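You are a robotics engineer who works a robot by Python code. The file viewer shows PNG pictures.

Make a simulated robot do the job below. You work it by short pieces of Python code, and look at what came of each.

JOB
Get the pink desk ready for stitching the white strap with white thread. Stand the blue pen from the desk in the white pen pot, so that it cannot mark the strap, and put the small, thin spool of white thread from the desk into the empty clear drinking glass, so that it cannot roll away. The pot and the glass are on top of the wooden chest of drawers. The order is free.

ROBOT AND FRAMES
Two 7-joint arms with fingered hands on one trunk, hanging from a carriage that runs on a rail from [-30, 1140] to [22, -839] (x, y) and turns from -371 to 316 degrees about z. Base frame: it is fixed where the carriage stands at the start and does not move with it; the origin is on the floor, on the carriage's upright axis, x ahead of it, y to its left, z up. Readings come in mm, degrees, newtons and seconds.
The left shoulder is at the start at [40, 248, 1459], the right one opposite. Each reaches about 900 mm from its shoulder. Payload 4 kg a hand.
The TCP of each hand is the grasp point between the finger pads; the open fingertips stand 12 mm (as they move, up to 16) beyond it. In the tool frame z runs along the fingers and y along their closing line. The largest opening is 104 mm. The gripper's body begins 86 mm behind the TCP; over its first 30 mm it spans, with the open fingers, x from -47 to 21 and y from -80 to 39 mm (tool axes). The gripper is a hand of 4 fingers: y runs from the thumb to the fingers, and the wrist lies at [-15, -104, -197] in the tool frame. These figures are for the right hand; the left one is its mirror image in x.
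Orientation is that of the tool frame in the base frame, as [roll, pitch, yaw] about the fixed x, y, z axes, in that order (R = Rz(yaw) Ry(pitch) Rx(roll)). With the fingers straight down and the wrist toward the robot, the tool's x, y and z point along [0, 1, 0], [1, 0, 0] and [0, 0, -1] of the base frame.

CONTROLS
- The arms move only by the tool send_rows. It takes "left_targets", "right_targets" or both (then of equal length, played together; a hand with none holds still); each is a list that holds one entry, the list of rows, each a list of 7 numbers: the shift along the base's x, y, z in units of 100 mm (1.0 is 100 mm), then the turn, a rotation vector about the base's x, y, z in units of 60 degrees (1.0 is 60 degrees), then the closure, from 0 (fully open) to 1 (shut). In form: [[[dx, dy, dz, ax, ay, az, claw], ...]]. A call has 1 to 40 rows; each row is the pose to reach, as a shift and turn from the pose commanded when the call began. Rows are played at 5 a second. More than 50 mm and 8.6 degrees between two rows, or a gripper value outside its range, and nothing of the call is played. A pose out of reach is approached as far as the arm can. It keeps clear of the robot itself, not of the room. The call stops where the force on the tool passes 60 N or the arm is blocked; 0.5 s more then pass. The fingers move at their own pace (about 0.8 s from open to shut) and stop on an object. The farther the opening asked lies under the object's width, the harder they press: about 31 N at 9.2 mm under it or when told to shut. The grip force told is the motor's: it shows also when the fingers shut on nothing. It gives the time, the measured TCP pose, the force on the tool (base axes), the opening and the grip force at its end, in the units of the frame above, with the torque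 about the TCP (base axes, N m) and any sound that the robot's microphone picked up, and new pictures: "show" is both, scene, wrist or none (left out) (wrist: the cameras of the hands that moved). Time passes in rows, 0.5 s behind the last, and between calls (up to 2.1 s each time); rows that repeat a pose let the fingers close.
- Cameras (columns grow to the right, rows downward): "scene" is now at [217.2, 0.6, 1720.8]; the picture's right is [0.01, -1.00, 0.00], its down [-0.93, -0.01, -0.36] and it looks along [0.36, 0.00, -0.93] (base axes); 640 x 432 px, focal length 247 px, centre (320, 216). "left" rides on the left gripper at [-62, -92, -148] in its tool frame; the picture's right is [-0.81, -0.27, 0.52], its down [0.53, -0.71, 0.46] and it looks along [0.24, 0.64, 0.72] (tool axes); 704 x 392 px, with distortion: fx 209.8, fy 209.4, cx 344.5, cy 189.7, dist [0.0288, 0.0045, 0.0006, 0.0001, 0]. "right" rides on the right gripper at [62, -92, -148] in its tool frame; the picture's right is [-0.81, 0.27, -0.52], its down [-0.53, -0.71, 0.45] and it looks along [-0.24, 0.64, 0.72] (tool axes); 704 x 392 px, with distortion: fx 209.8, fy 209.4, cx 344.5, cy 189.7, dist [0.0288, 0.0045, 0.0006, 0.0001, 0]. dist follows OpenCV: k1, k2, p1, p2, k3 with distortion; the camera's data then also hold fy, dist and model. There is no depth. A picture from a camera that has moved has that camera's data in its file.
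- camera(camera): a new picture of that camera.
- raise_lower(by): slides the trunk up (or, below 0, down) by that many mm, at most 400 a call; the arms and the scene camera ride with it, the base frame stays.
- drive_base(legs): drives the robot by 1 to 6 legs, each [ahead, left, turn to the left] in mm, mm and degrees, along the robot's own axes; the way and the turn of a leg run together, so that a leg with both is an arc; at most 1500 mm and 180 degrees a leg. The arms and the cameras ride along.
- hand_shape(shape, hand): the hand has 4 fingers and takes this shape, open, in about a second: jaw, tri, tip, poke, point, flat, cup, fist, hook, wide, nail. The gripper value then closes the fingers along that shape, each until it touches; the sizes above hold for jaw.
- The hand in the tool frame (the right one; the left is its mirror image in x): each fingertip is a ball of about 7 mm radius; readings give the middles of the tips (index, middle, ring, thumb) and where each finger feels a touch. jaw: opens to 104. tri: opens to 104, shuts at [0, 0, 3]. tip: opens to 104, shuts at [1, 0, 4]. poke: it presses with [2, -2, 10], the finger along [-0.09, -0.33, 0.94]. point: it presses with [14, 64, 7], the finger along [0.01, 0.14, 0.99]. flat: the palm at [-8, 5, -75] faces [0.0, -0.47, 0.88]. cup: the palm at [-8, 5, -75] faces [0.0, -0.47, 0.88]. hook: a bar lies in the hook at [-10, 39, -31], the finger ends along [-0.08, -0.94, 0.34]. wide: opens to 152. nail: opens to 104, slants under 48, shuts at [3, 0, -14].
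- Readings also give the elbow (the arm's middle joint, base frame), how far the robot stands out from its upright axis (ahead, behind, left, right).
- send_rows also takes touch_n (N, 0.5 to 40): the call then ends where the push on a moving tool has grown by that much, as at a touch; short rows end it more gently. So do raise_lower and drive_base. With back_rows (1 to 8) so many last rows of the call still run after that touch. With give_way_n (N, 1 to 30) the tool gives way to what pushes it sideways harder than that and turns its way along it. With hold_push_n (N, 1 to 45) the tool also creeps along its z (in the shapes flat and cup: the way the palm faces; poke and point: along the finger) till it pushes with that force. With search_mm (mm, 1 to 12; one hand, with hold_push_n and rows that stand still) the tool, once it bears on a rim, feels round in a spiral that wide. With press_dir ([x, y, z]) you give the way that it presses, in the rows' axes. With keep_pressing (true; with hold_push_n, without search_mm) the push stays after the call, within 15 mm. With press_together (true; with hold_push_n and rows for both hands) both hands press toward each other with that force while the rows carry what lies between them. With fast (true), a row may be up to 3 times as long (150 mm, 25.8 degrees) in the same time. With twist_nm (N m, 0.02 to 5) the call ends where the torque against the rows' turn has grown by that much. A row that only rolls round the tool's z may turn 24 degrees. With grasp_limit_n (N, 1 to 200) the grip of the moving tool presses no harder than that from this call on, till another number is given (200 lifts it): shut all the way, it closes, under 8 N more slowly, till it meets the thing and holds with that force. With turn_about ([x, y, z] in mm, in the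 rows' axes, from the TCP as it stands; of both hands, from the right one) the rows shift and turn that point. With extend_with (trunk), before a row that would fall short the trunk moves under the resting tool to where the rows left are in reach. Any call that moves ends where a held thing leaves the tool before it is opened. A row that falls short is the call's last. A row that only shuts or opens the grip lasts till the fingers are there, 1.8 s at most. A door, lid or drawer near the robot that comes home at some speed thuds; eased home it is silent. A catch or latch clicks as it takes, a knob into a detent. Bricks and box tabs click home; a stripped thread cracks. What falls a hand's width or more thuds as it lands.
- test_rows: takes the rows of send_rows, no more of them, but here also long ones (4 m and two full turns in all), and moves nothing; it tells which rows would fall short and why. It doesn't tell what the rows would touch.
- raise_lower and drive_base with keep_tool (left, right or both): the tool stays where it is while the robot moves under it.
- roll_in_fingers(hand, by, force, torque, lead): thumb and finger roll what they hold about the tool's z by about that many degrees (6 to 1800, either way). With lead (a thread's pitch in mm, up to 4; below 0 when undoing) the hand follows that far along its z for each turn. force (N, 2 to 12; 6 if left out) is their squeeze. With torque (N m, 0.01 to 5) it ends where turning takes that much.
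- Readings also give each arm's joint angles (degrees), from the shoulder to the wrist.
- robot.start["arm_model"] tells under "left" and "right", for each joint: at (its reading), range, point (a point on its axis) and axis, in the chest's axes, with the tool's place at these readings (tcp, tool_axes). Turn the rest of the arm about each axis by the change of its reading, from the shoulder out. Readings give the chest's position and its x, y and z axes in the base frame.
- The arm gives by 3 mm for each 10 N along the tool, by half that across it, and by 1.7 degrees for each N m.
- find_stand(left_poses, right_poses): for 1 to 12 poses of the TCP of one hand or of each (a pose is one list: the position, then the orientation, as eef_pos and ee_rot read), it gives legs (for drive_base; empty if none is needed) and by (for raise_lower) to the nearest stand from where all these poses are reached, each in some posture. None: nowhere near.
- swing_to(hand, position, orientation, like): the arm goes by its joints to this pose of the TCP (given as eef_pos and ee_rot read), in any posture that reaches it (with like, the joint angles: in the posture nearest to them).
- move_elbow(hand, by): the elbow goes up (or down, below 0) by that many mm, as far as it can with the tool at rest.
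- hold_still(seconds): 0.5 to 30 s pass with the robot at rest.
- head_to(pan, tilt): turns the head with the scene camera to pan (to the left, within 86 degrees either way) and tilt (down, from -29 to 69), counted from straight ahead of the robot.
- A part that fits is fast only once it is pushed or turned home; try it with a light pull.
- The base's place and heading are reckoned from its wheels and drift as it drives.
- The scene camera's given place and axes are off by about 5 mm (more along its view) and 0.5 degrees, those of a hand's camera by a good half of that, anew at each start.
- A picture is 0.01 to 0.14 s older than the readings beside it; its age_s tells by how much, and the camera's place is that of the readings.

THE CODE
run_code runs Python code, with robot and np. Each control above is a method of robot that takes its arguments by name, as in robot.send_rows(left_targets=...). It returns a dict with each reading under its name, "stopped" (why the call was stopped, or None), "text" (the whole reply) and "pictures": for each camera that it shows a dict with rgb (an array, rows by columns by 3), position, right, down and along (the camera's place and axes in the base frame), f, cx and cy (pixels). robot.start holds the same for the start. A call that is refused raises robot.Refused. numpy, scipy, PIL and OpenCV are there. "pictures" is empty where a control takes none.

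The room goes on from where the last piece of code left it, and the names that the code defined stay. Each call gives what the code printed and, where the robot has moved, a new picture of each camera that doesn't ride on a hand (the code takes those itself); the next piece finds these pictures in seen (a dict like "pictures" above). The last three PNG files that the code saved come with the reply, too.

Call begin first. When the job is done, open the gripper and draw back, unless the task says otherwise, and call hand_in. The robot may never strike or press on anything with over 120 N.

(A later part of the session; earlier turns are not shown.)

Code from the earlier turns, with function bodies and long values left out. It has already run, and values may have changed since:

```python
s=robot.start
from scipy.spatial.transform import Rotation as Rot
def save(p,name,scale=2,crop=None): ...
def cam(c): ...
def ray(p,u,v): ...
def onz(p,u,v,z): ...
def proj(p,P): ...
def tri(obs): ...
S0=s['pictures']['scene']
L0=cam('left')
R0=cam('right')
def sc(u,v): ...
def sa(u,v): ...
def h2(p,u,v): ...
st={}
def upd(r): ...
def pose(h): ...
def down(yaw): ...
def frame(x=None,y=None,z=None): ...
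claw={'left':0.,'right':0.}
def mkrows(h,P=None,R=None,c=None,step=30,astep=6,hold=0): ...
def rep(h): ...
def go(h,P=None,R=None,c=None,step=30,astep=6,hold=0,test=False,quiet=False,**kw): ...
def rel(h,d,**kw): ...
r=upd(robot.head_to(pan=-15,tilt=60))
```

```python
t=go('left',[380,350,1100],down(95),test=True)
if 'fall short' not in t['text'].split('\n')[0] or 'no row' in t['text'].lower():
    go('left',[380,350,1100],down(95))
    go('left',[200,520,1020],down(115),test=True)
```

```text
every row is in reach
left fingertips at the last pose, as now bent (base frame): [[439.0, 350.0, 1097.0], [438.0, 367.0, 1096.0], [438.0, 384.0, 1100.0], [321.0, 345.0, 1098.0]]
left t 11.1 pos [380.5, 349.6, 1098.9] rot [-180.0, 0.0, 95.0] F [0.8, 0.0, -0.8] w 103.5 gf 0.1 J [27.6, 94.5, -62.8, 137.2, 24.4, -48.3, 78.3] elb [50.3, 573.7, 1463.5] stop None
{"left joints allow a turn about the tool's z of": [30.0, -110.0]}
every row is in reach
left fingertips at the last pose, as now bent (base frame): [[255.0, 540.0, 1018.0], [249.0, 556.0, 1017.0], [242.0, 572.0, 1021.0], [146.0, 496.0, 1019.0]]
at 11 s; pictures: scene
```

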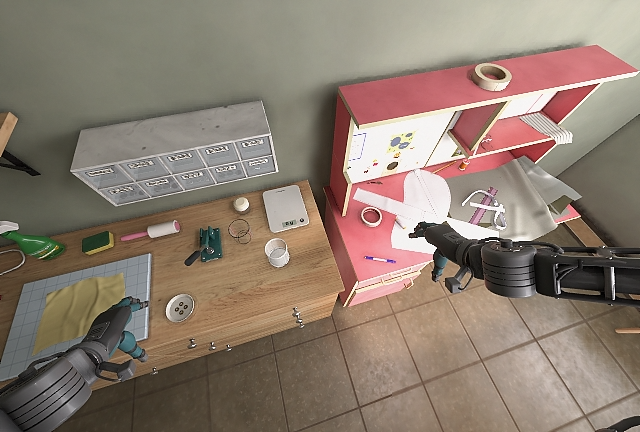

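```python
go('left',[200,520,1020],down(115))
r=upd(robot.raise_lower(by=-250));rep('right');print(st['stands out'],st['chest position'])
r=upd(robot.head_to(pan=0,tilt=60));S3=r['pictures']['scene'];save(S3,'s.png',3)
R1=cam('right');save(R1,'r.png')
```

```text
left t 13.4 pos [197.4, 519.9, 1019.6] rot [180.0, 0.2, 114.9] F [-0.8, 1.6, 0.5] w 103.5 gf 0.0 J [33.4, 114.3, -105.1, 129.3, -30.4, -32.7, 134.3] elb [-23.6, 554.8, 1541.8] stop None
{"left joints allow a turn about the tool's z of": [20.0, -100.0]}
right t 17.1 pos [368.7, -334.4, 900.8] rot [-180.0, -0.2, 90.0] F [0.0, -0.5, -0.5] w 103.6 gf 0.0 J [-6.2, 113.5, -26.9, 143.8, 26.8, -39.2, 90.3] elb [81.9, -551.5, 1321.8] stop None
[445.0, 94.0, 622.0, 633.0] [-0.2, 0.1, 1208.3]
at 18 s; pictures: scene, s.png, r.png
```

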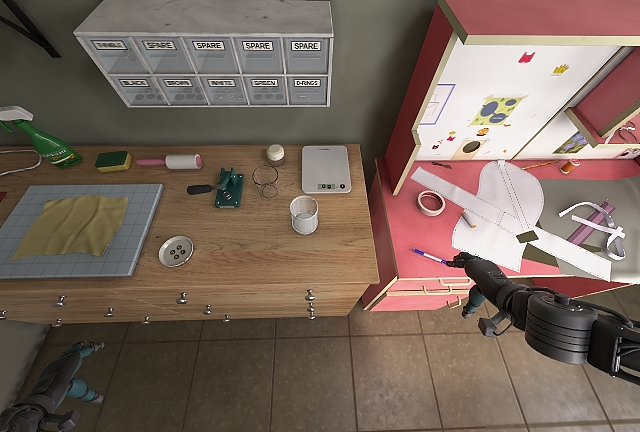

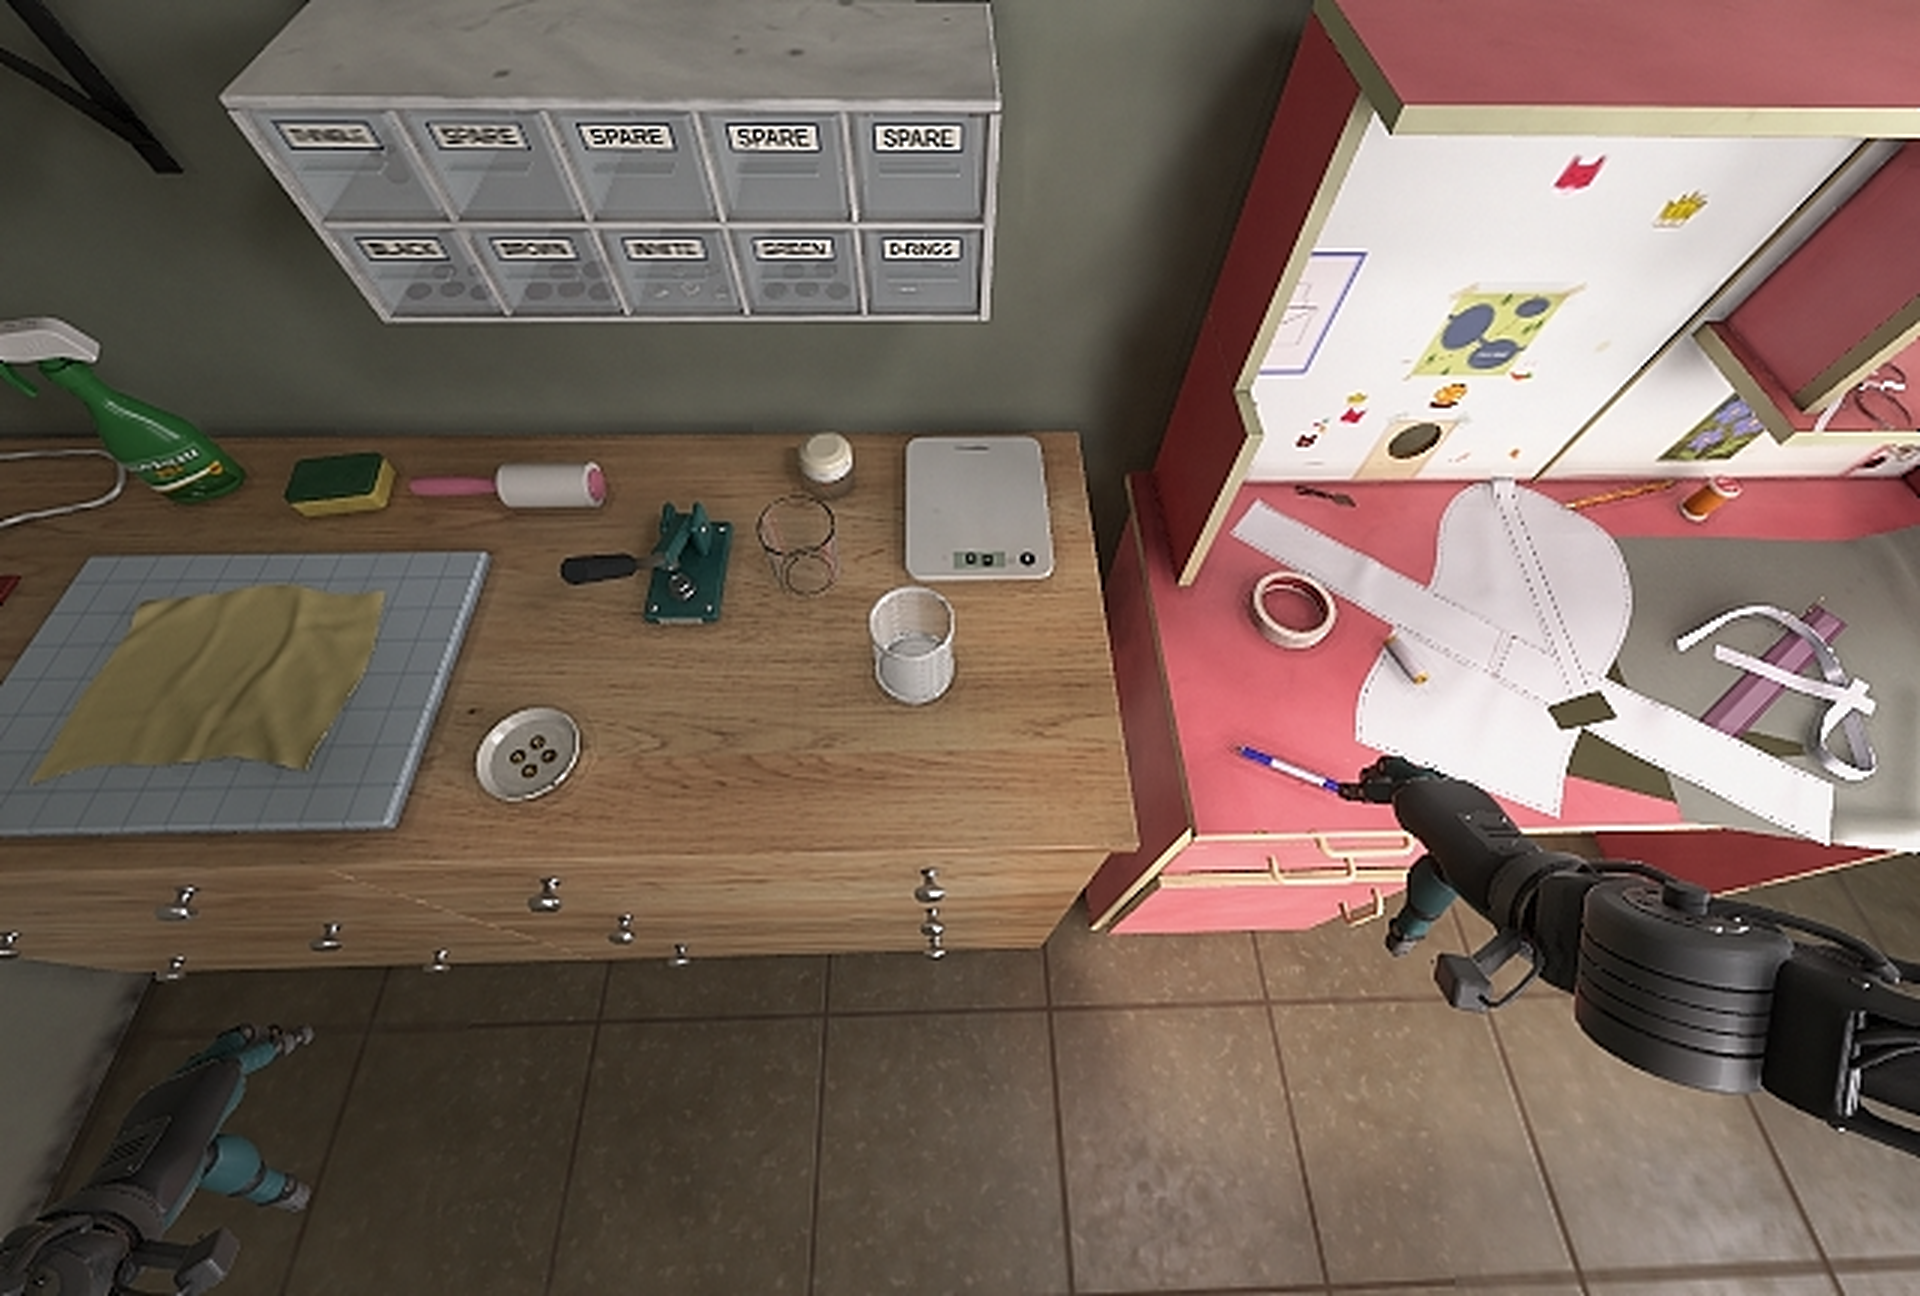

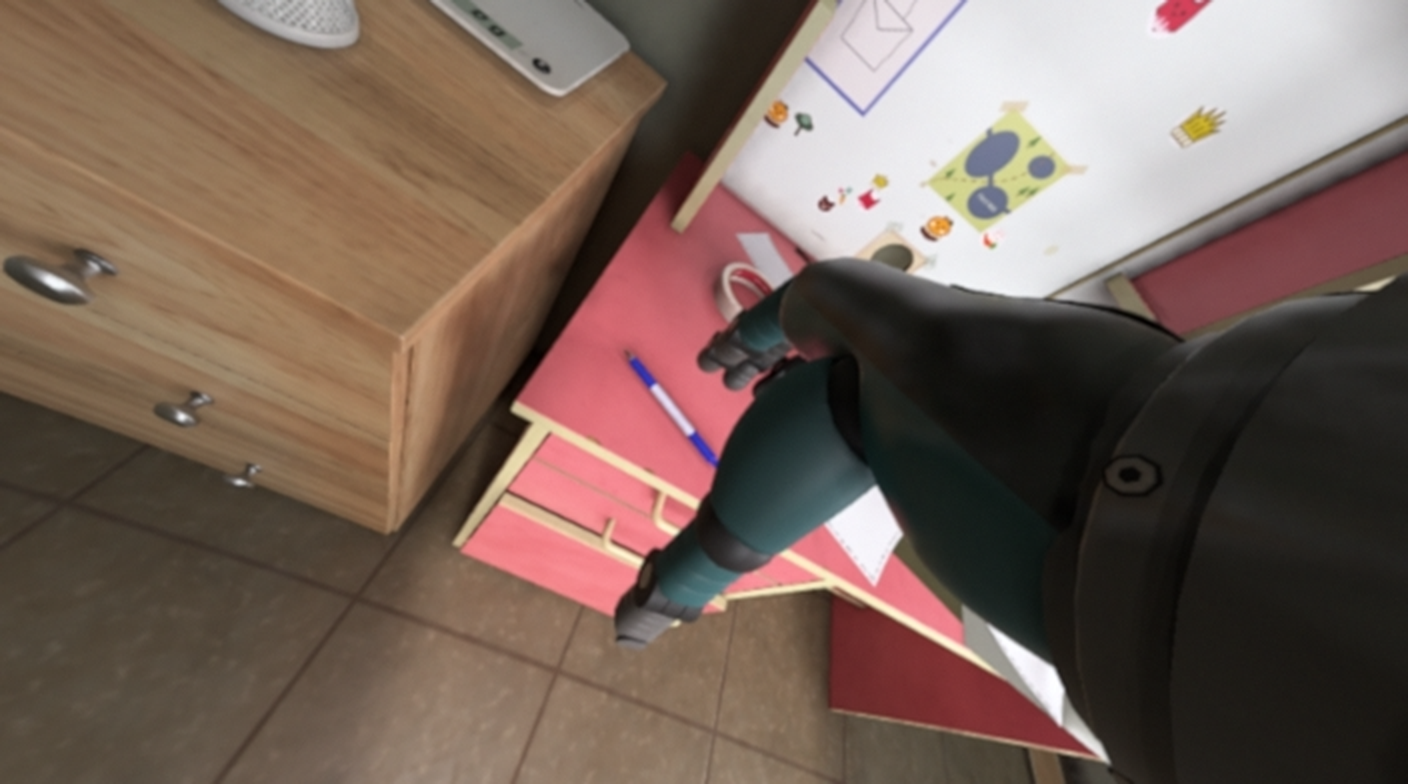

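```python
print(tri([h2(R0,553,446),h2(R1,626,351)]),tri([h2(R0,468,492),h2(R1,513,406)]),tri([h2(R0,392,463),h2(R1,403,337)]))
r=upd(robot.hand_shape(shape='nail',hand='right'));print(st['right_fingertips'],st['right_grip_width'])
go('right',[500,-480,880],down(66));R2=cam('right');save(R2,'r2.png')
go('right',[500,-400,800],down(66));R3=cam('right');save(R3,'r3.png')
```

```text
(array([ 529.48, -305.79,  749.09]), [1.3, 1.3]) (array([ 435.45, -250.81,  730.27]), [0.3, 0.3]) (array([ 417.68, -174.4 ,  773.28]), [1.9, 1.9])
[[0.1, 58.7, 3.5], [-8.2, -3.5, -46.2], [-24.9, -7.2, -50.3], [0.0, -59.8, 2.9]] 99.0
right t 21.1 pos [499.5, -480.1, 880.5] rot [180.0, -0.2, 66.1] F [-0.1, -0.3, -0.6] w 98.8 gf 0.0 J [-35.7, 108.0, 5.3, 111.3, 47.2, -39.9, 83.1] elb [125.8, -555.7, 1275.9] stop None
{"right joints allow a turn about the tool's z of": [130.0, -130.0]}
right t 22.4 pos [501.0, -400.0, 800.3] rot [-180.0, 0.3, 66.0] F [-0.1, -0.2, 0.2] w 98.8 gf 0.0 J [-62.9, 124.4, 18.3, 111.0, 30.1, -42.2, 115.9] elb [225.1, -510.5, 1271.7] stop None
{"right joints allow a turn about the tool's z of": [50.0, -90.0]}
at 22 s; pictures: scene, r2.png, r3.png
```

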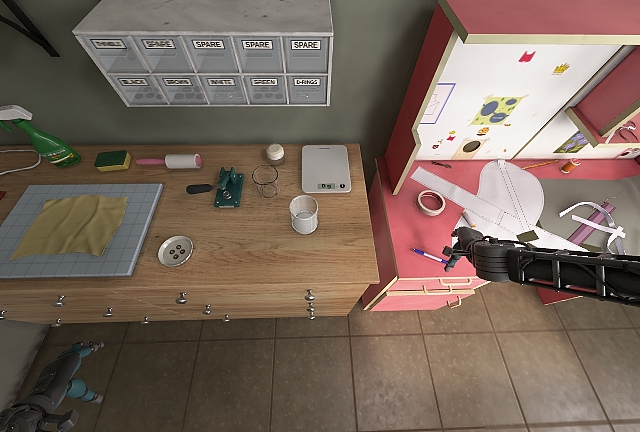

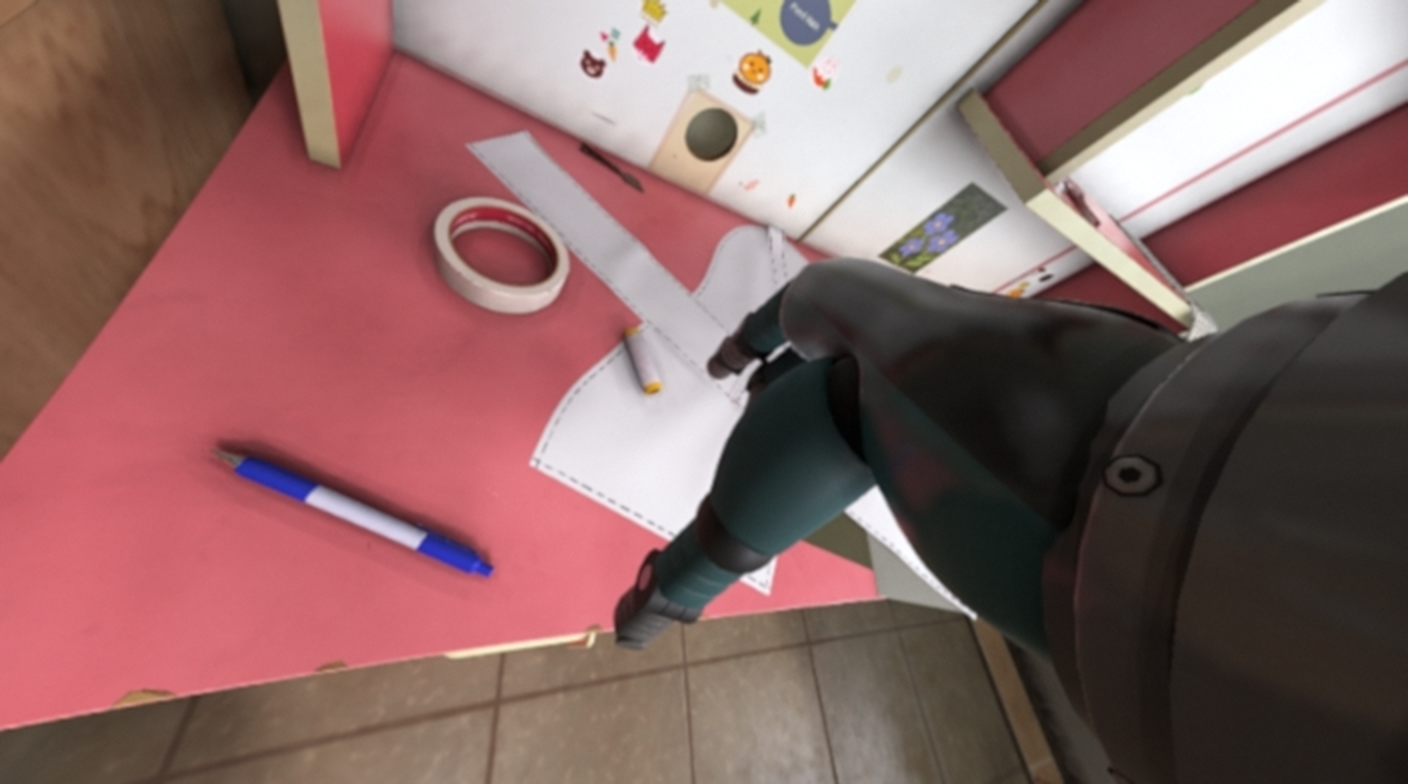

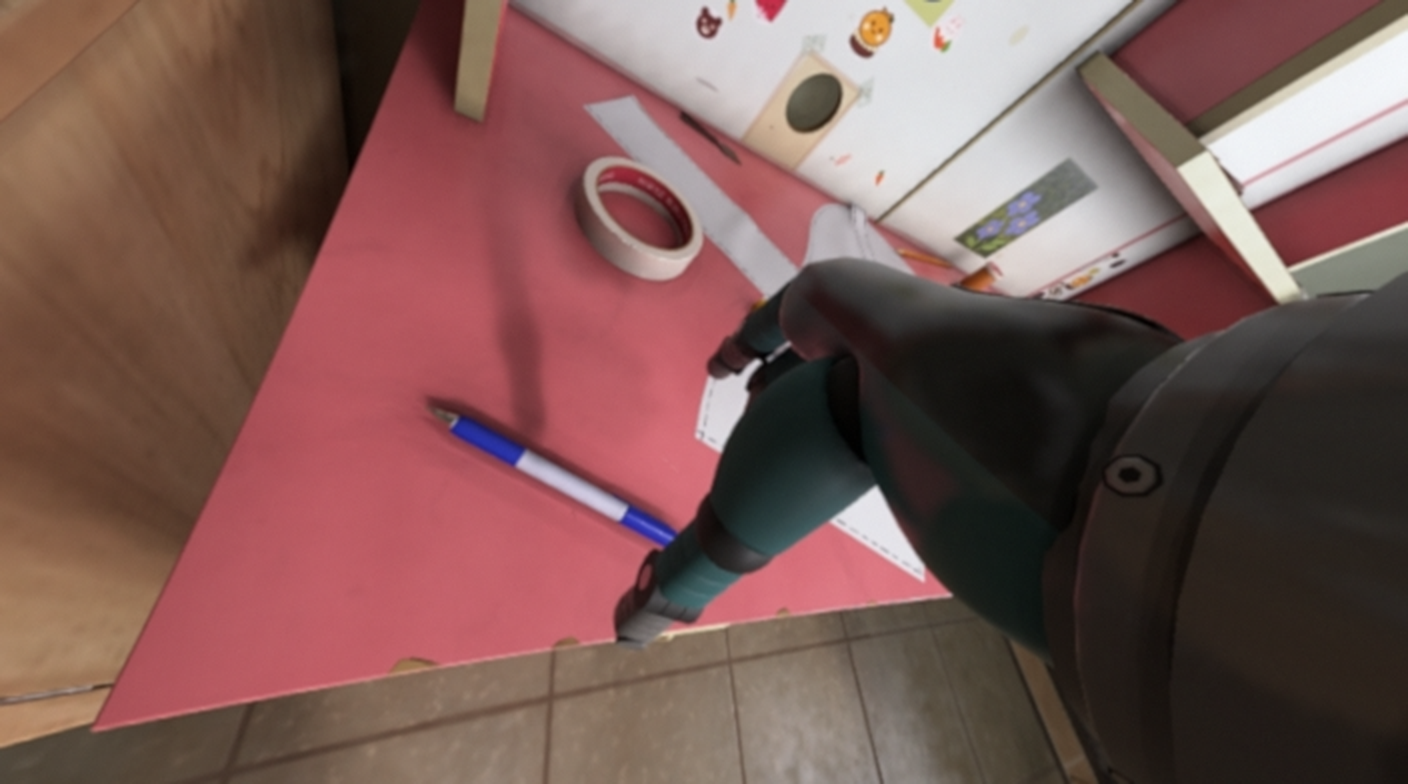

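```python
def a3(p,u,v): return (p,u/3-.5,v/3-.5)
for n,o in dict(tip=[h2(R2,214,451),h2(R3,428,407),h2(R1,625,350)],
 b1=[h2(R2,311,494),h2(R3,521,459),h2(R1,652,386)],b2=[h2(R2,421,541),h2(R3,624,514),h2(R1,692,434)],
 end=[h2(R2,492,571),h2(R0,611,523)],
 corner=[h2(R3,92,730),h2(R1,513,406)],
 cloth=[h2(R2,531,463),h2(R3,696,436),h2(R0,638,487)],
 cloth2=[h2(R2,769,595),h2(R3,923,581),h2(R1,875,584)],
 strap=[h2(R2,467,145),h2(R3,585,105),h2(R1,737,234)],
 side=[h2(R2,339,168),h2(R3,481,122),h2(R1,680,233)],
 ).items():
    print(n,*tri(o), [ (onz(*oo,tri(o)[0][2])-tri(o)[0])[:2] for oo in o])
```

```text
tip [ 529.57 -301.81  750.81] [0.7, 0.9, 1.5] [array([0.4 , 0.62]), array([0.44, 0.76]), array([-1.05, -1.25])]
b1 [ 511.15 -340.7   750.13] [1.1, 0.9, 0.7] [array([0.73, 0.86]), array([-0.11, -0.88]), array([-0.82,  0.14])]
b2 [ 488.04 -391.78  751.89] [1.8, 0.4, 1.4] [array([1.19, 1.3 ]), array([-0.18, -0.41]), array([-1.16, -0.82])]
end [ 475.07 -427.1   744.56] [1.4, 1.4] [array([-0.67, -1.28]), array([0.64, 1.3 ])]
corner [ 431.84 -250.46  738.77] [1.3, 1.3] [array([0.43, 1.3 ]), array([-0.6 , -1.24])]
cloth [ 537.89 -441.39  748.19] [0.5, 0.4, 0.5] [array([ 0.5 , -0.31]), array([-0.38, -0.22]), array([-0.15,  0.55])]
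cloth2 [ 452.88 -629.31  747.29] [0.4, 0.1, 0.5] [array([0.1 , 0.56]), array([0.04, 0.15]), array([ 0.04, -0.77])]
strap [ 819.48 -358.87  751.  ] [0.2, 1.0, 1.1] [array([ 0.25, -0.04]), array([1.53, 0.59]), array([-1.77, -0.49])]
side [ 741.54 -291.67  747.46] [0.3, 0.5, 0.7] [array([0.3 , 0.21]), array([0.82, 0.05]), array([-1.21, -0.14])]
at 22 s; pictures: none, as the robot has not moved
```

```python
save(R2,'r2.png',8,(95,205,260,300))
print(onz(*h2(R2,492,571),751),onz(*h2(R2,214,451),751))
go('right',[490,-380,1000],down(80))
go('right',[520,-120,1020],down(100),test=True)
```

```text
[ 473.64 -427.44  751.  ] [ 529.91 -301.26  751.  ]
right t 24.3 pos [488.2, -380.4, 999.2] rot [179.9, 0.1, 80.0] F [-0.2, 0.0, -0.2] w 98.8 gf 0.2 J [-14.9, 131.0, -4.4, 125.4, 66.2, -31.2, 78.8] elb [124.7, -496.4, 1403.5] stop None
{"right joints allow a turn about the tool's z of": [130.0, -10.0]}
every row is in reach
right fingertips at the last pose, as now bent (base frame): [[578.0, -109.0, 1019.0], [520.0, -129.0, 1068.0], [519.0, -145.0, 1076.0], [462.0, -130.0, 1019.0]]
at 24 s; pictures: scene, r2.png
```

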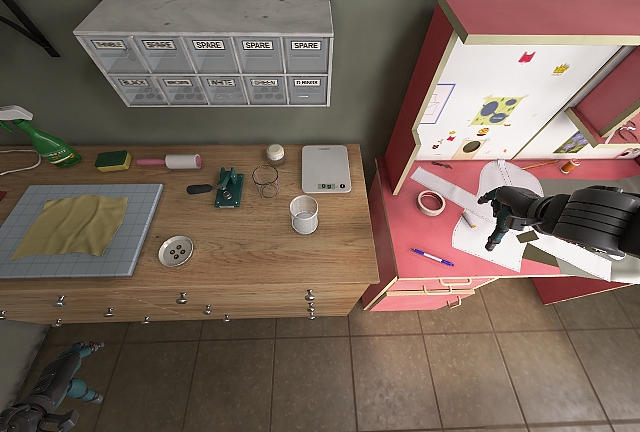

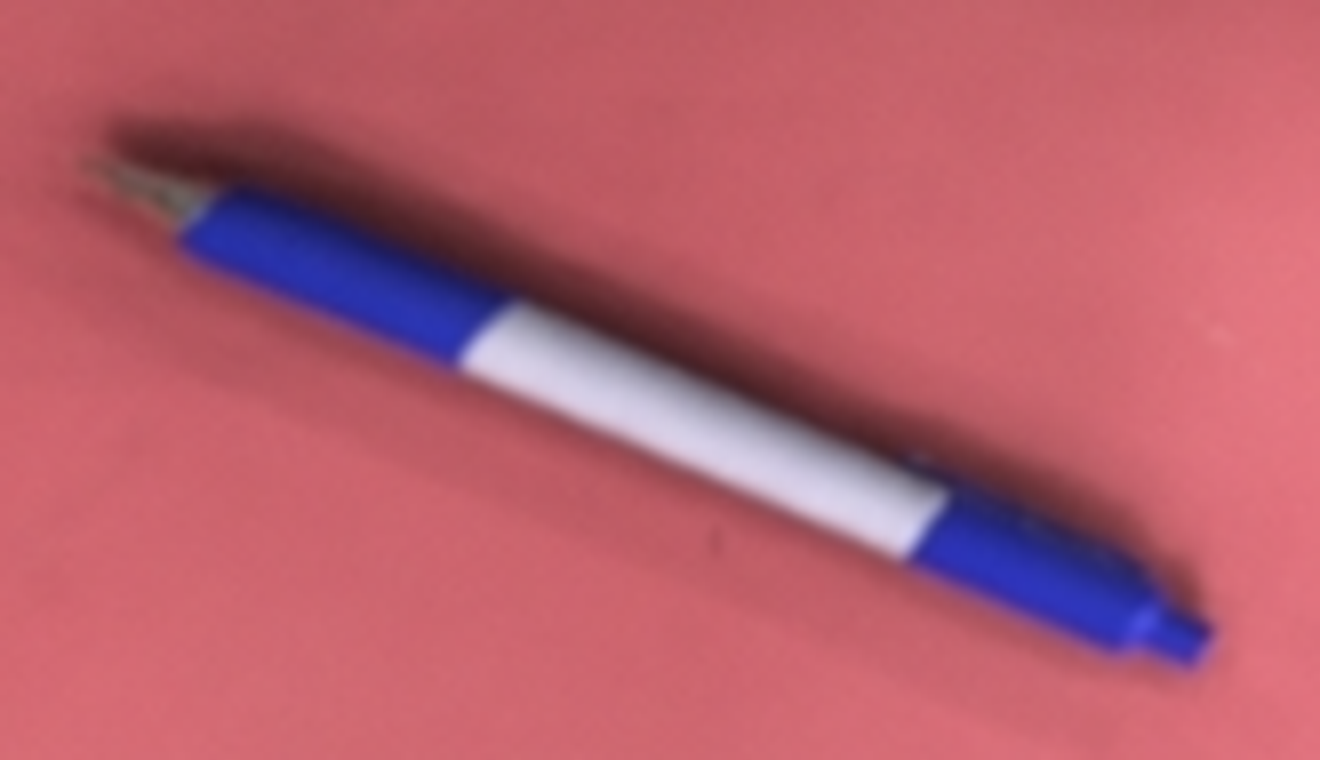

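```python
go('right',[520,-120,1020],down(100));R4=cam('right');save(R4,'r4.png')
go('right',[620,-20,1000],down(110),test=True)
go('right',[560,-20,960],down(120),test=True)
```

```text
right t 26.5 pos [520.5, -119.4, 1020.8] rot [-179.7, 0.2, 100.0] F [-0.6, 0.5, -0.2] w 98.8 gf 0.0 J [-49.2, 143.2, 46.3, 119.6, 70.8, -47.3, 79.5] elb [262.4, -422.7, 1371.2] stop None
{"right joints allow a turn about the tool's z of": [30.0, -100.0]}
right hand would fall short: row 3, 4, 5 (row 3: joint 1, 2 at its end (1 is at the shoulder); short by 11.0 mm and 1.0 degrees; another posture of the arm reaches the last pose; with extend_with the robot looks for a place from which the rows are in reach)
right fingertips at the last pose, as now bent (base frame): [[675.0, 0.0, 998.0], [621.0, -30.0, 1047.0], [623.0, -46.0, 1055.0], [564.0, -41.0, 998.0]]
right hand would fall short: row 4, 5 (row 4: joint 1, 2 at its end (1 is at the shoulder); short by 20.0 mm and 3.0 degrees; another posture of the arm reaches the last pose; with extend_with the robot looks for a place from which the rows are in reach)
right fingertips at the last pose, as now bent (base frame): [[611.0, 9.0, 958.0], [563.0, -30.0, 1007.0], [567.0, -46.0, 1015.0], [509.0, -50.0, 958.0]]
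at 26 s; pictures: scene, r4.png
```

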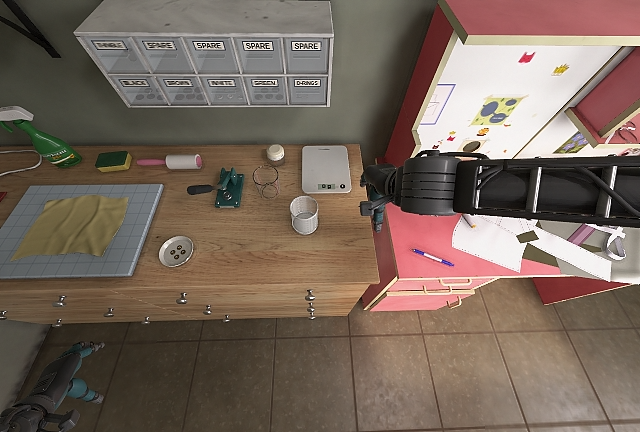

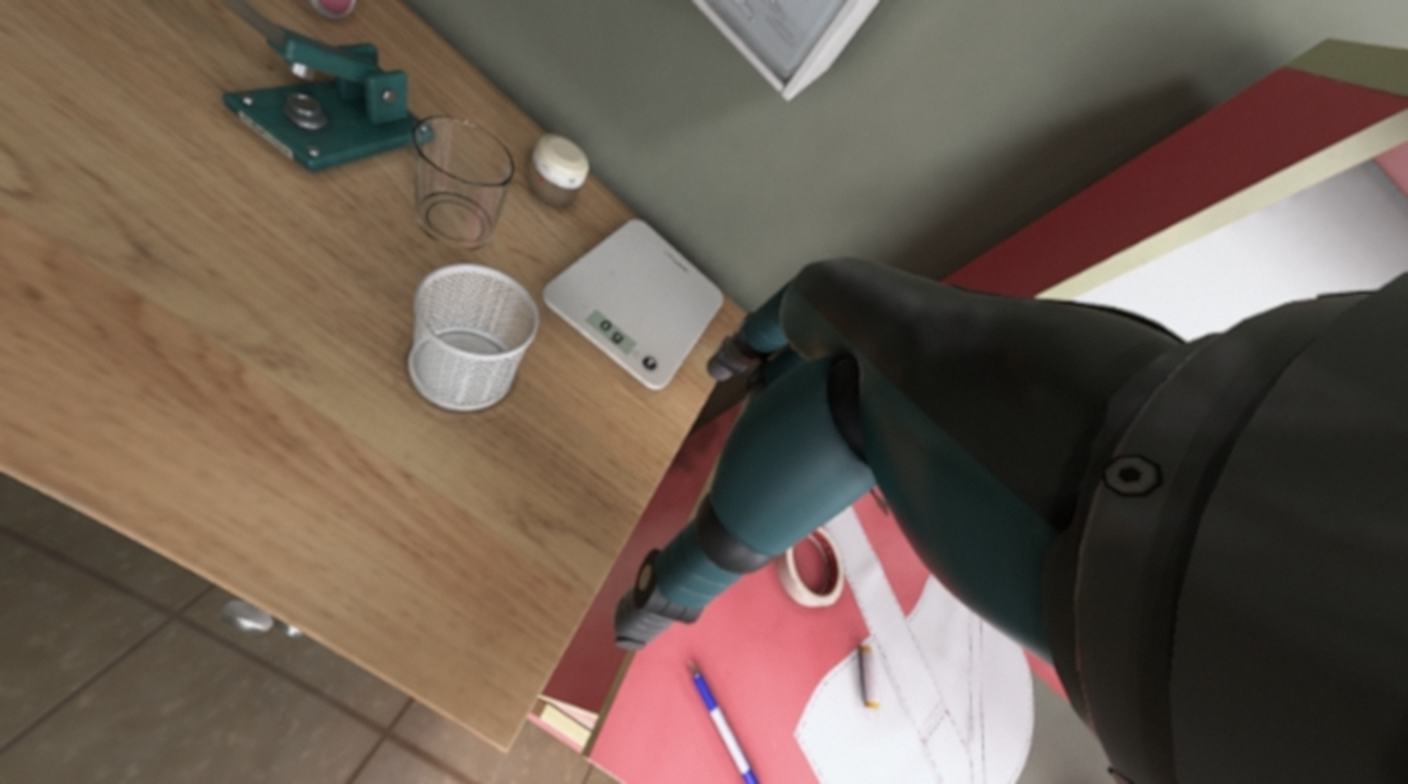

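```python
from scipy.optimize import least_squares
AM=s['arm_model']
def fk(h,q):
    m=AM[h];R=Rot.identity();t=np.zeros(3);pts=[]
    for i in range(7):
        a=np.array(m['axis'][i]);a=a/np.linalg.norm(a);p=np.array(m['point'][i])
        pts.append(R.apply(p)+t)
        Ri=Rot.from_rotvec(a*np.radians(q[i]-m['at'][i]))
        t=R.apply(p-Ri.apply(p))+t;R=R*Ri
    return R.apply(m['tcp'])+t,R*Rot.from_matrix(np.array(m['tool_axes']).T),np.array(pts)
P,R,pts=fk('right',st['right_joint angles']);print(P+st['chest position'],R.as_euler('xyz',degrees=True),pts[3]+st['chest position'])
go('right',[560,-70,960],down(105),test=True)
r=go('right',[550,-90,950],down(103));R5=cam('right')
save(R5,'r5.png',6,(130,0,330,220));save(R4,'r4.png',6,(170,40,320,220));save(R0,'r0.png',6,(100,0,220,150))
```

```text
[ 519.87 -118.95 1020.26] [-179.58    0.19  100.04] [ 260.01 -424.86 1372.13]
right hand would fall short: row 3 (row 3: joint 1, 2 at its end (1 is at the shoulder); short by 11.0 mm and 1.0 degrees; another posture of the arm reaches the last pose; with extend_with the robot looks for a place from which the rows are in reach)
right fingertips at the last pose, as now bent (base frame): [[617.0, -55.0, 958.0], [560.0, -80.0, 1007.0], [560.0, -96.0, 1015.0], [503.0, -86.0, 958.0]]
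right t 27.7 pos [549.5, -89.9, 948.9] rot [179.9, -0.3, 103.1] F [0.3, 0.0, -1.0] w 98.8 gf 0.0 J [-65.2, 146.8, 51.6, 111.3, 59.4, -46.0, 81.5] elb [305.7, -407.0, 1314.8] stop None
{"right joints allow a turn about the tool's z of": [0.0, -30.0]}
at 28 s; pictures: scene, r5.png, r4.png, r0.png
```

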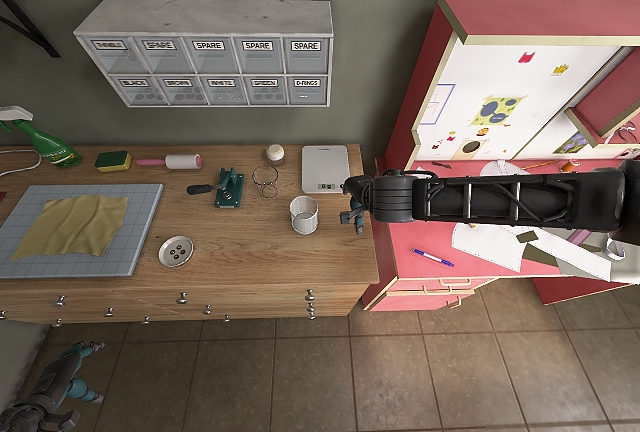

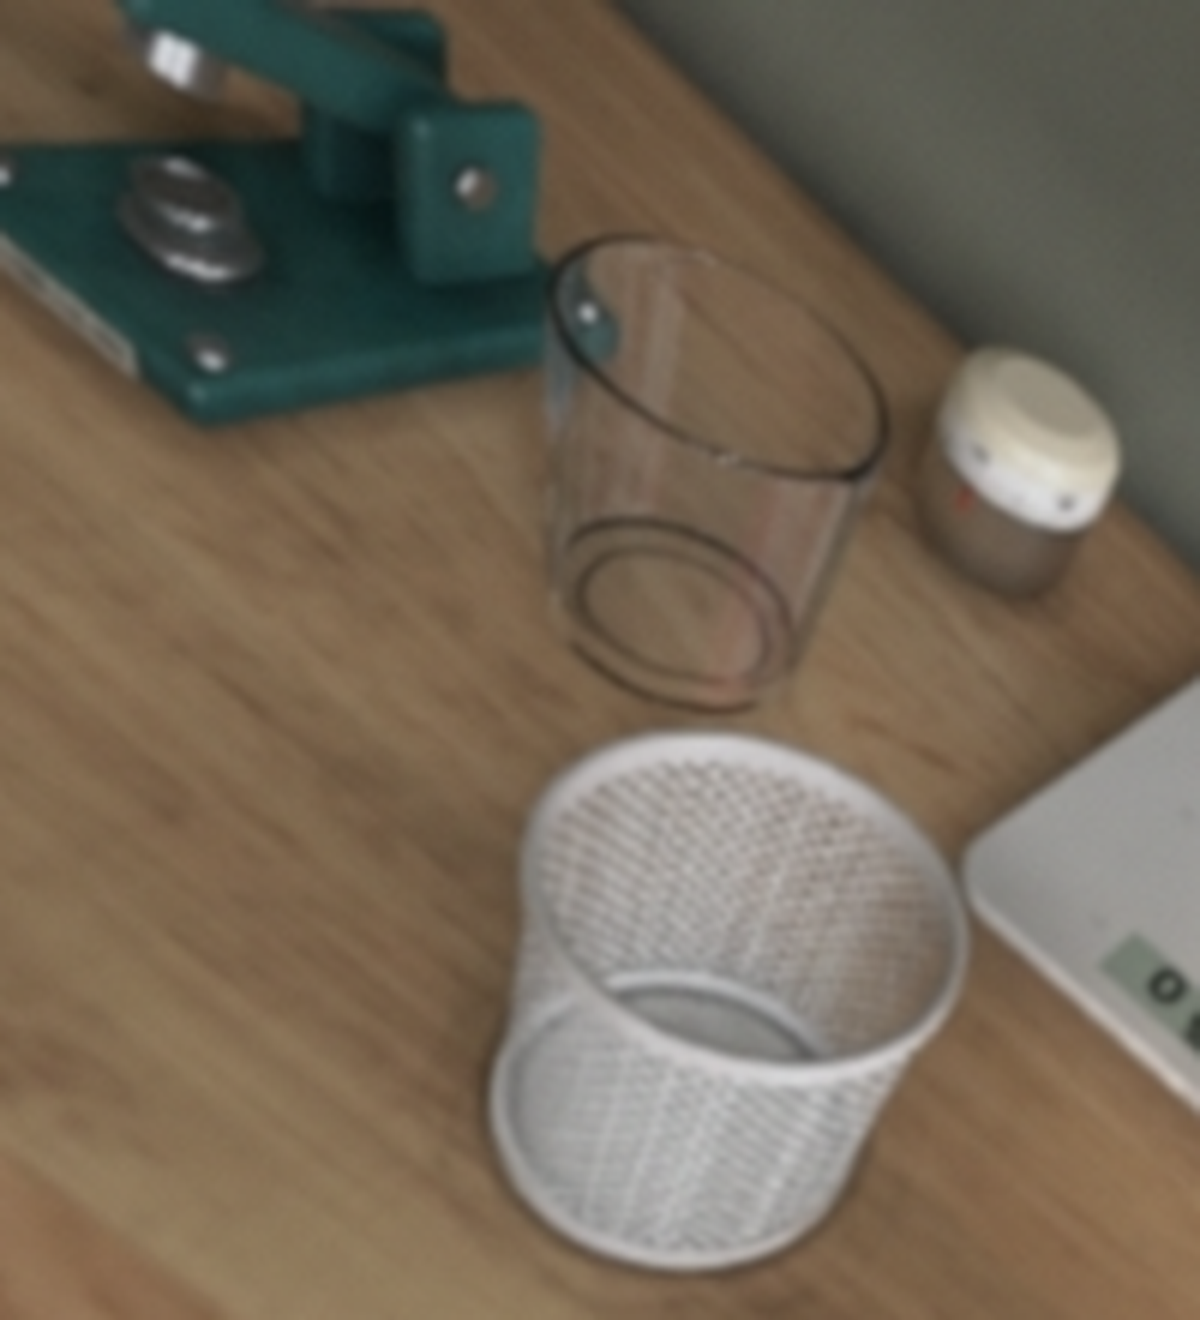

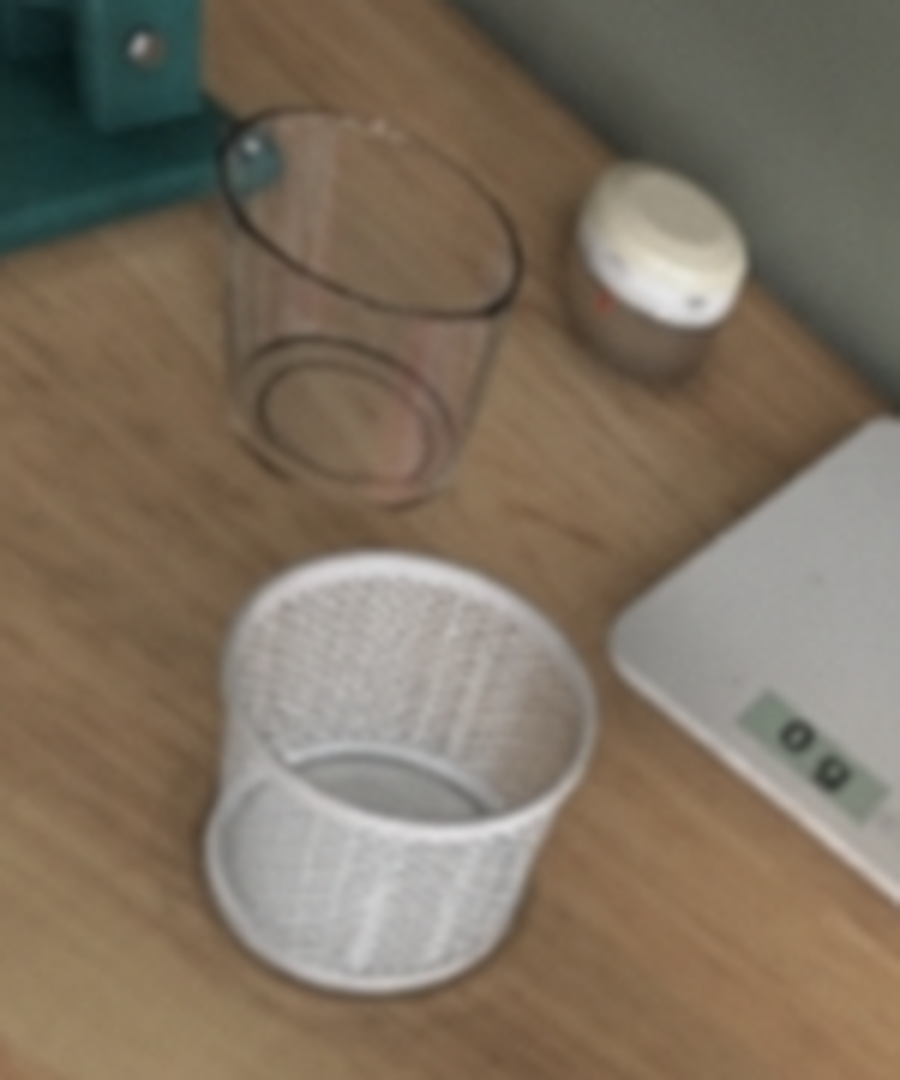

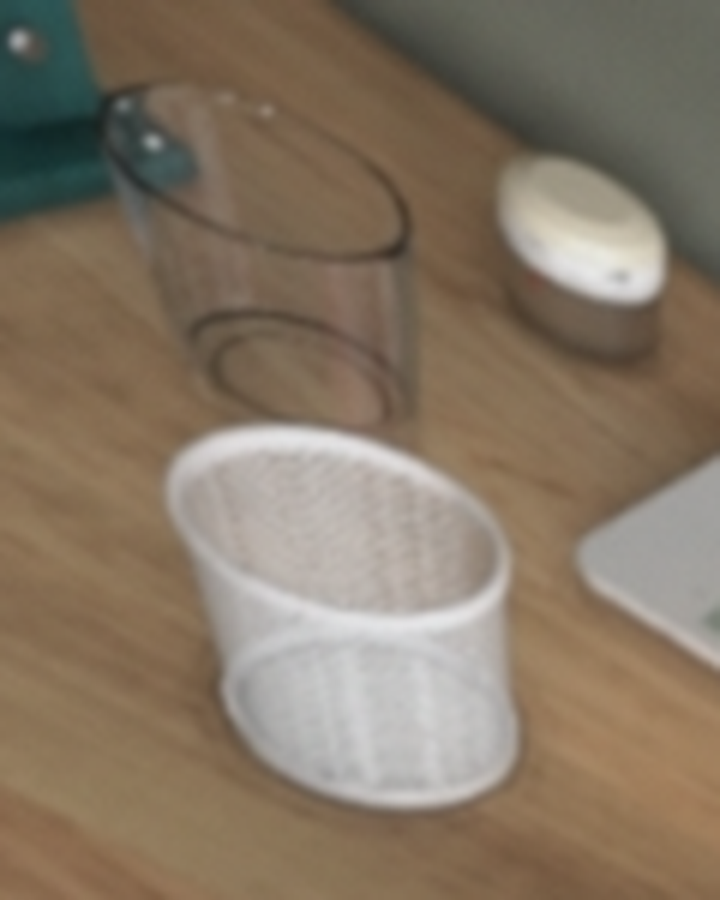

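```python
def cp(p,off,pts,k=6): return [(p,u/k+off[0]-.5,v/k+off[1]-.5) for u,v in pts]
def fitc(obs,x0,fixxy=None):
    def f(x):
        c=x[:2] if fixxy is None else fixxy
        return [np.linalg.norm(onz(*o,x[2])[:2]-c)-x[3] for o in obs]
    r=least_squares(f,x0);return r.x,np.std(r.fun)
o5,o4,o0=(130,0),(170,40),(100,0)
pot=cp(R5,o5,[(700,740),(850,785),(960,930),(900,1045),(790,1073),(640,1030),(535,890),(570,780)])+cp(R4,o4,[(380,558),(520,610),(590,720),(540,808),(440,832),(300,785),(230,690),(270,595)])+cp(R0,o0,[(270,432),(420,470),(505,565),(460,612),(380,622),(240,580),(175,495)])
print('pot rim',fitc(pot,[605,44,880,40]))
pb=cp(R5,o5,[(497,1100),(550,1210),(690,1262),(800,1230),(670,978),(780,1010)])+cp(R4,o4,[(212,855),(260,945),(375,985),(470,955),(360,745)])+cp(R0,o0,[(228,690),(290,775),(400,803),(500,775)])
print('pot bot',fitc(pb,[605,44,785,40]))
gl=cp(R5,o5,[(630,237),(705,258),(820,320),(885,420),(850,475),(727,458),(600,380),(553,300)])+cp(R4,o4,[(290,110),(380,128),(480,190),(520,265),(490,313),(400,308),(280,255),(222,170)])+cp(R0,o0,[(170,85),(265,110),(370,170),(408,230),(370,257),(250,240),(140,185),(105,125)])
print('glass rim',fitc(gl,[728,168,875,35]))
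gb=cp(R5,o5,[(640,548),(580,600),(630,660),(720,688),(770,650),(730,580)])+cp(R4,o4,[(320,360),(262,405),(300,460),(380,483),(428,450),(390,385)])+cp(R0,o0,[(275,332),(213,365),(260,410),(388,410),(345,355)])
print('glass bot',fitc(gb,[728,168,790,25]))
print('chest corner',tri([h2(R0,392,463),h2(R1,403,337),h2(R4,507,752)]))
print('cab corner',tri([h2(R4,787,98),a3(S3,990,320),h2(L0,805,283)]))
print('spool',tri([h2(R2,632,331),h2(R4,866,649),h2(R0,702,440)]),tri([h2(R2,653,388),h2(R4,873,706),h2(R0,702,472)]))
print('hutch',tri([a3(S3,1403,105),sa(1285,272)]))
```

```text
pot rim (array([593.24,  32.12, 890.99,  38.68]), np.float64(1.0964244306553865))
pot bot (array([596.02,  34.15, 797.96,  39.72]), np.float64(0.8015854137141939))
glass rim (array([724.5 , 164.24, 875.5 ,  39.43]), np.float64(1.9355176717206926))
glass bot (array([709.99, 151.99, 806.02,  25.79]), np.float64(2.3577297063605736))
chest corner (array([ 411.05, -178.95,  789.56]), [3.2, 2.6, 0.9])
cab corner (array([ 798.  ,  -28.57, 1068.18]), [2.4, 2.9, 0.8])
spool (array([ 655.18, -507.24,  763.27]), [1.5, 3.1, 1.6]) (array([ 604.51, -525.15,  762.95]), [1.3, 1.5, 0.7])
hutch (array([ 735.18, -264.07, 1259.88]), [2.1, 2.1])
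at 28 s; pictures: none, as the robot has not moved
```

```python
def ik(h,P,R,chest,head=0,q0=None,tries=12,seed=0):
    rg=np.array(AM[h]['range']);Rb=Rot.from_euler('z',head,degrees=True)
    Pl=Rb.inv().apply(np.array(P,float)-np.array(chest));Rl=Rb.inv()*R
    mid=rg.mean(1);hw=(rg[:,1]-rg[:,0])/2
    def f(q):
        p,r_,_=fk(h,q)
        return np.r_[p-Pl,np.degrees((r_*Rl.inv()).as_rotvec())*3,((q-mid)/hw)**3*2]
    out=[];g=np.random.default_rng(seed)
    for i in range(tries):
        x0=np.clip(q0,rg[:,0]+.1,rg[:,1]-.1) if (i==0 and q0 is not None) else mid+hw*g.uniform(-.7,.7,7)
        r=least_squares(f,x0,bounds=(rg[:,0],rg[:,1]),max_nfev=60)
        if np.linalg.norm(r.fun[:6])<2 and not any(np.abs(r.x-o).max()<10 for o in out): out.append(r.x)
    return [(np.round(q),round(float(np.min(np.minimum(q-rg[:,0],rg[:,1]-q)))),np.round(Rb.apply(fk(h,q)[2][3])+chest)) for q in out]
def insR(az,tilt):
    a,t=np.radians(az),np.radians(tilt)
    z=[np.cos(a)*np.cos(t),np.sin(a)*np.cos(t),-np.sin(t)]
    return frame(x=[0,0,-1],z=z)
for cy in (0,200):
  for az in (-40,-15,10,35):
    print(cy,az,ik('right',[605,33,900],insR(az,20),[0,cy,1208],tries=4))
```

```text
0 -40 [(array([  50.,    9.,  -82.,   88.,  157.,   78., -171.]), 1, array([ 293., -267., 1004.])), (array([ 38.,   5., -68.,  88., -33., -72.,  -1.]), 28, array([ 250., -250.,  959.]))]
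0 -15 [(array([ 37.,  20., -67.,  99., -19., -47., -12.]), 43, array([ 241., -334.,  966.])), (array([ 29.,  16., -56.,  99., -19., -44., -24.]), 39, array([ 208., -311.,  936.]))]
0 10 [(array([ 37.,  29., -61.,  99.,  25., -21., -56.]), 45, array([ 231., -382.,  980.])), (array([ 28.,  23., -49.,  99.,  35., -26., -76.]), 45, array([ 203., -355.,  947.]))]
0 35 [(array([ 51.,  33., -71.,  86., -55.,  26.,  31.]), 56, array([ 270., -402., 1036.])), (array([  29.,   18.,  -35.,   86.,   88.,  -49., -138.]), 34, array([ 213., -331.,  944.]))]
200 -40 [(array([  61.,   42.,  -93.,  109.,  163.,   70., -159.]), 1, array([ 267., -243., 1078.])), (array([ 12.,  21., -35., 109., -29., -52., -23.]), 35, array([ 130., -148.,  911.]))]
200 -15 [(array([ 19.,  44., -43., 112.,  -3., -29., -28.]), 32, array([ 143., -258.,  981.])), (array([  7.,  30., -25., 112.,  13., -31., -60.]), 32, array([ 103., -197.,  925.]))]
200 10 [(array([ 50.,  60., -77., 103., -16.,   4.,   3.]), 41, array([ 188., -315., 1093.])), (array([   7.,   23.,   -9.,  103.,   74.,  -47., -127.]), 41, array([ 106., -170.,  913.])), (array([ 21.,  49., -38., 103., -88.,  21.,  59.]), 41, array([ 143., -281., 1004.]))]
200 35 [(array([ 53.,  55., -74.,  85., -26.,  42.,   6.]), 59, array([ 212., -298., 1089.])), (array([102., -14., 147.,  85., 116.,  99., -47.]), 0, array([ 358.,   14., 1247.])), (array([  20.,   26.,  -10.,   85.,   97.,  -71., -150.]), 22, array([ 168., -186.,  942.])), (array([ 34.,  48., -45.,  85., -50.,  50.,  20.]), 59, array([ 188., -275., 1027.]))]
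at 28 s; pictures: none, as the robot has not moved
```

```python
print(ik('right',[494,-382,750],down(66),[0,0,1208],tries=4))
go('right',[510,-250,980],down(85))
go('right',[494,-382,880],down(66))
r=upd(robot.move_elbow(hand='right',by=-150));rep('right')
for c in (0.6,0.75):
    go('right',c=c,hold=2);print(st['right_fingertips'])
R6=cam('right');save(R6,'r.png')
```

```text
[(array([  99.,  -20.,  147.,  107.,  -16.,  -36., -117.]), 0, array([ 350., -151., 1233.])), (array([ 17.,  64., -46., 107.,  20., -60.,  75.]), 37, array([ 108., -530., 1058.]))]
right t 29.3 pos [511.3, -249.7, 980.5] rot [179.7, -0.1, 85.2] F [-0.3, -0.8, -0.3] w 98.8 gf 0.2 J [-50.0, 123.0, 39.1, 125.1, 57.8, -54.0, 83.0] elb [201.3, -511.1, 1317.2] stop None
{"right joints allow a turn about the tool's z of": [90.0, -160.0]}
right t 31.0 pos [493.2, -384.0, 881.0] rot [-179.7, -0.1, 65.8] F [-0.6, -0.3, 0.6] w 98.8 gf 0.1 J [-53.6, 111.5, 25.8, 120.1, 41.8, -53.0, 95.6] elb [161.5, -544.9, 1264.3] stop None
{"right joints allow a turn about the tool's z of": [110.0, -40.0]}
right t 32.1 pos [494.2, -381.7, 879.7] rot [-179.9, 0.2, 66.0] F [-0.8, 0.1, 0.0] w 98.8 gf 0.0 J [-64.0, 105.9, 39.4, 120.3, 41.3, -57.4, 89.7] elb [145.7, -554.5, 1232.8] stop None
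right t 33.8 pos [494.2, -381.6, 879.6] rot [-179.9, 0.1, 65.9] F [0.1, 0.1, 0.8] w 41.6 gf 0.0 J [-64.0, 106.0, 39.4, 120.3, 41.4, -57.4, 89.7] elb [148.1, -554.9, 1227.8] stop None
{'left_mean force': [0.0, 0.09, -0.12], 'right_mean force': [-0.08, 0.01, 0.06], "right joints allow a turn about the tool's z of": [110.0, -40.0]}
[[1.2, 27.4, -14.1], [-9.5, -3.7, -46.4], [-25.4, -6.5, -54.8], [0.9, -28.2, -15.5]]
right t 35.2 pos [494.2, -381.6, 879.6] rot [-179.9, 0.1, 65.9] F [0.3, -0.2, -0.4] w 26.2 gf 0.1 J [-64.0, 106.0, 39.4, 120.3, 41.4, -57.4, 89.7] elb [146.8, -554.7, 1232.6] stop None
{'left_mean force': [0.05, -0.09, -0.08], 'right_mean force': [0.04, 0.08, 0.07], "right joints allow a turn about the tool's z of": [110.0, -40.0]}
[[3.0, 20.0, -13.4], [-8.9, -3.9, -48.3], [-25.4, -6.5, -54.8], [1.8, -20.5, -14.9]]
at 35 s; pictures: scene, r.png
```

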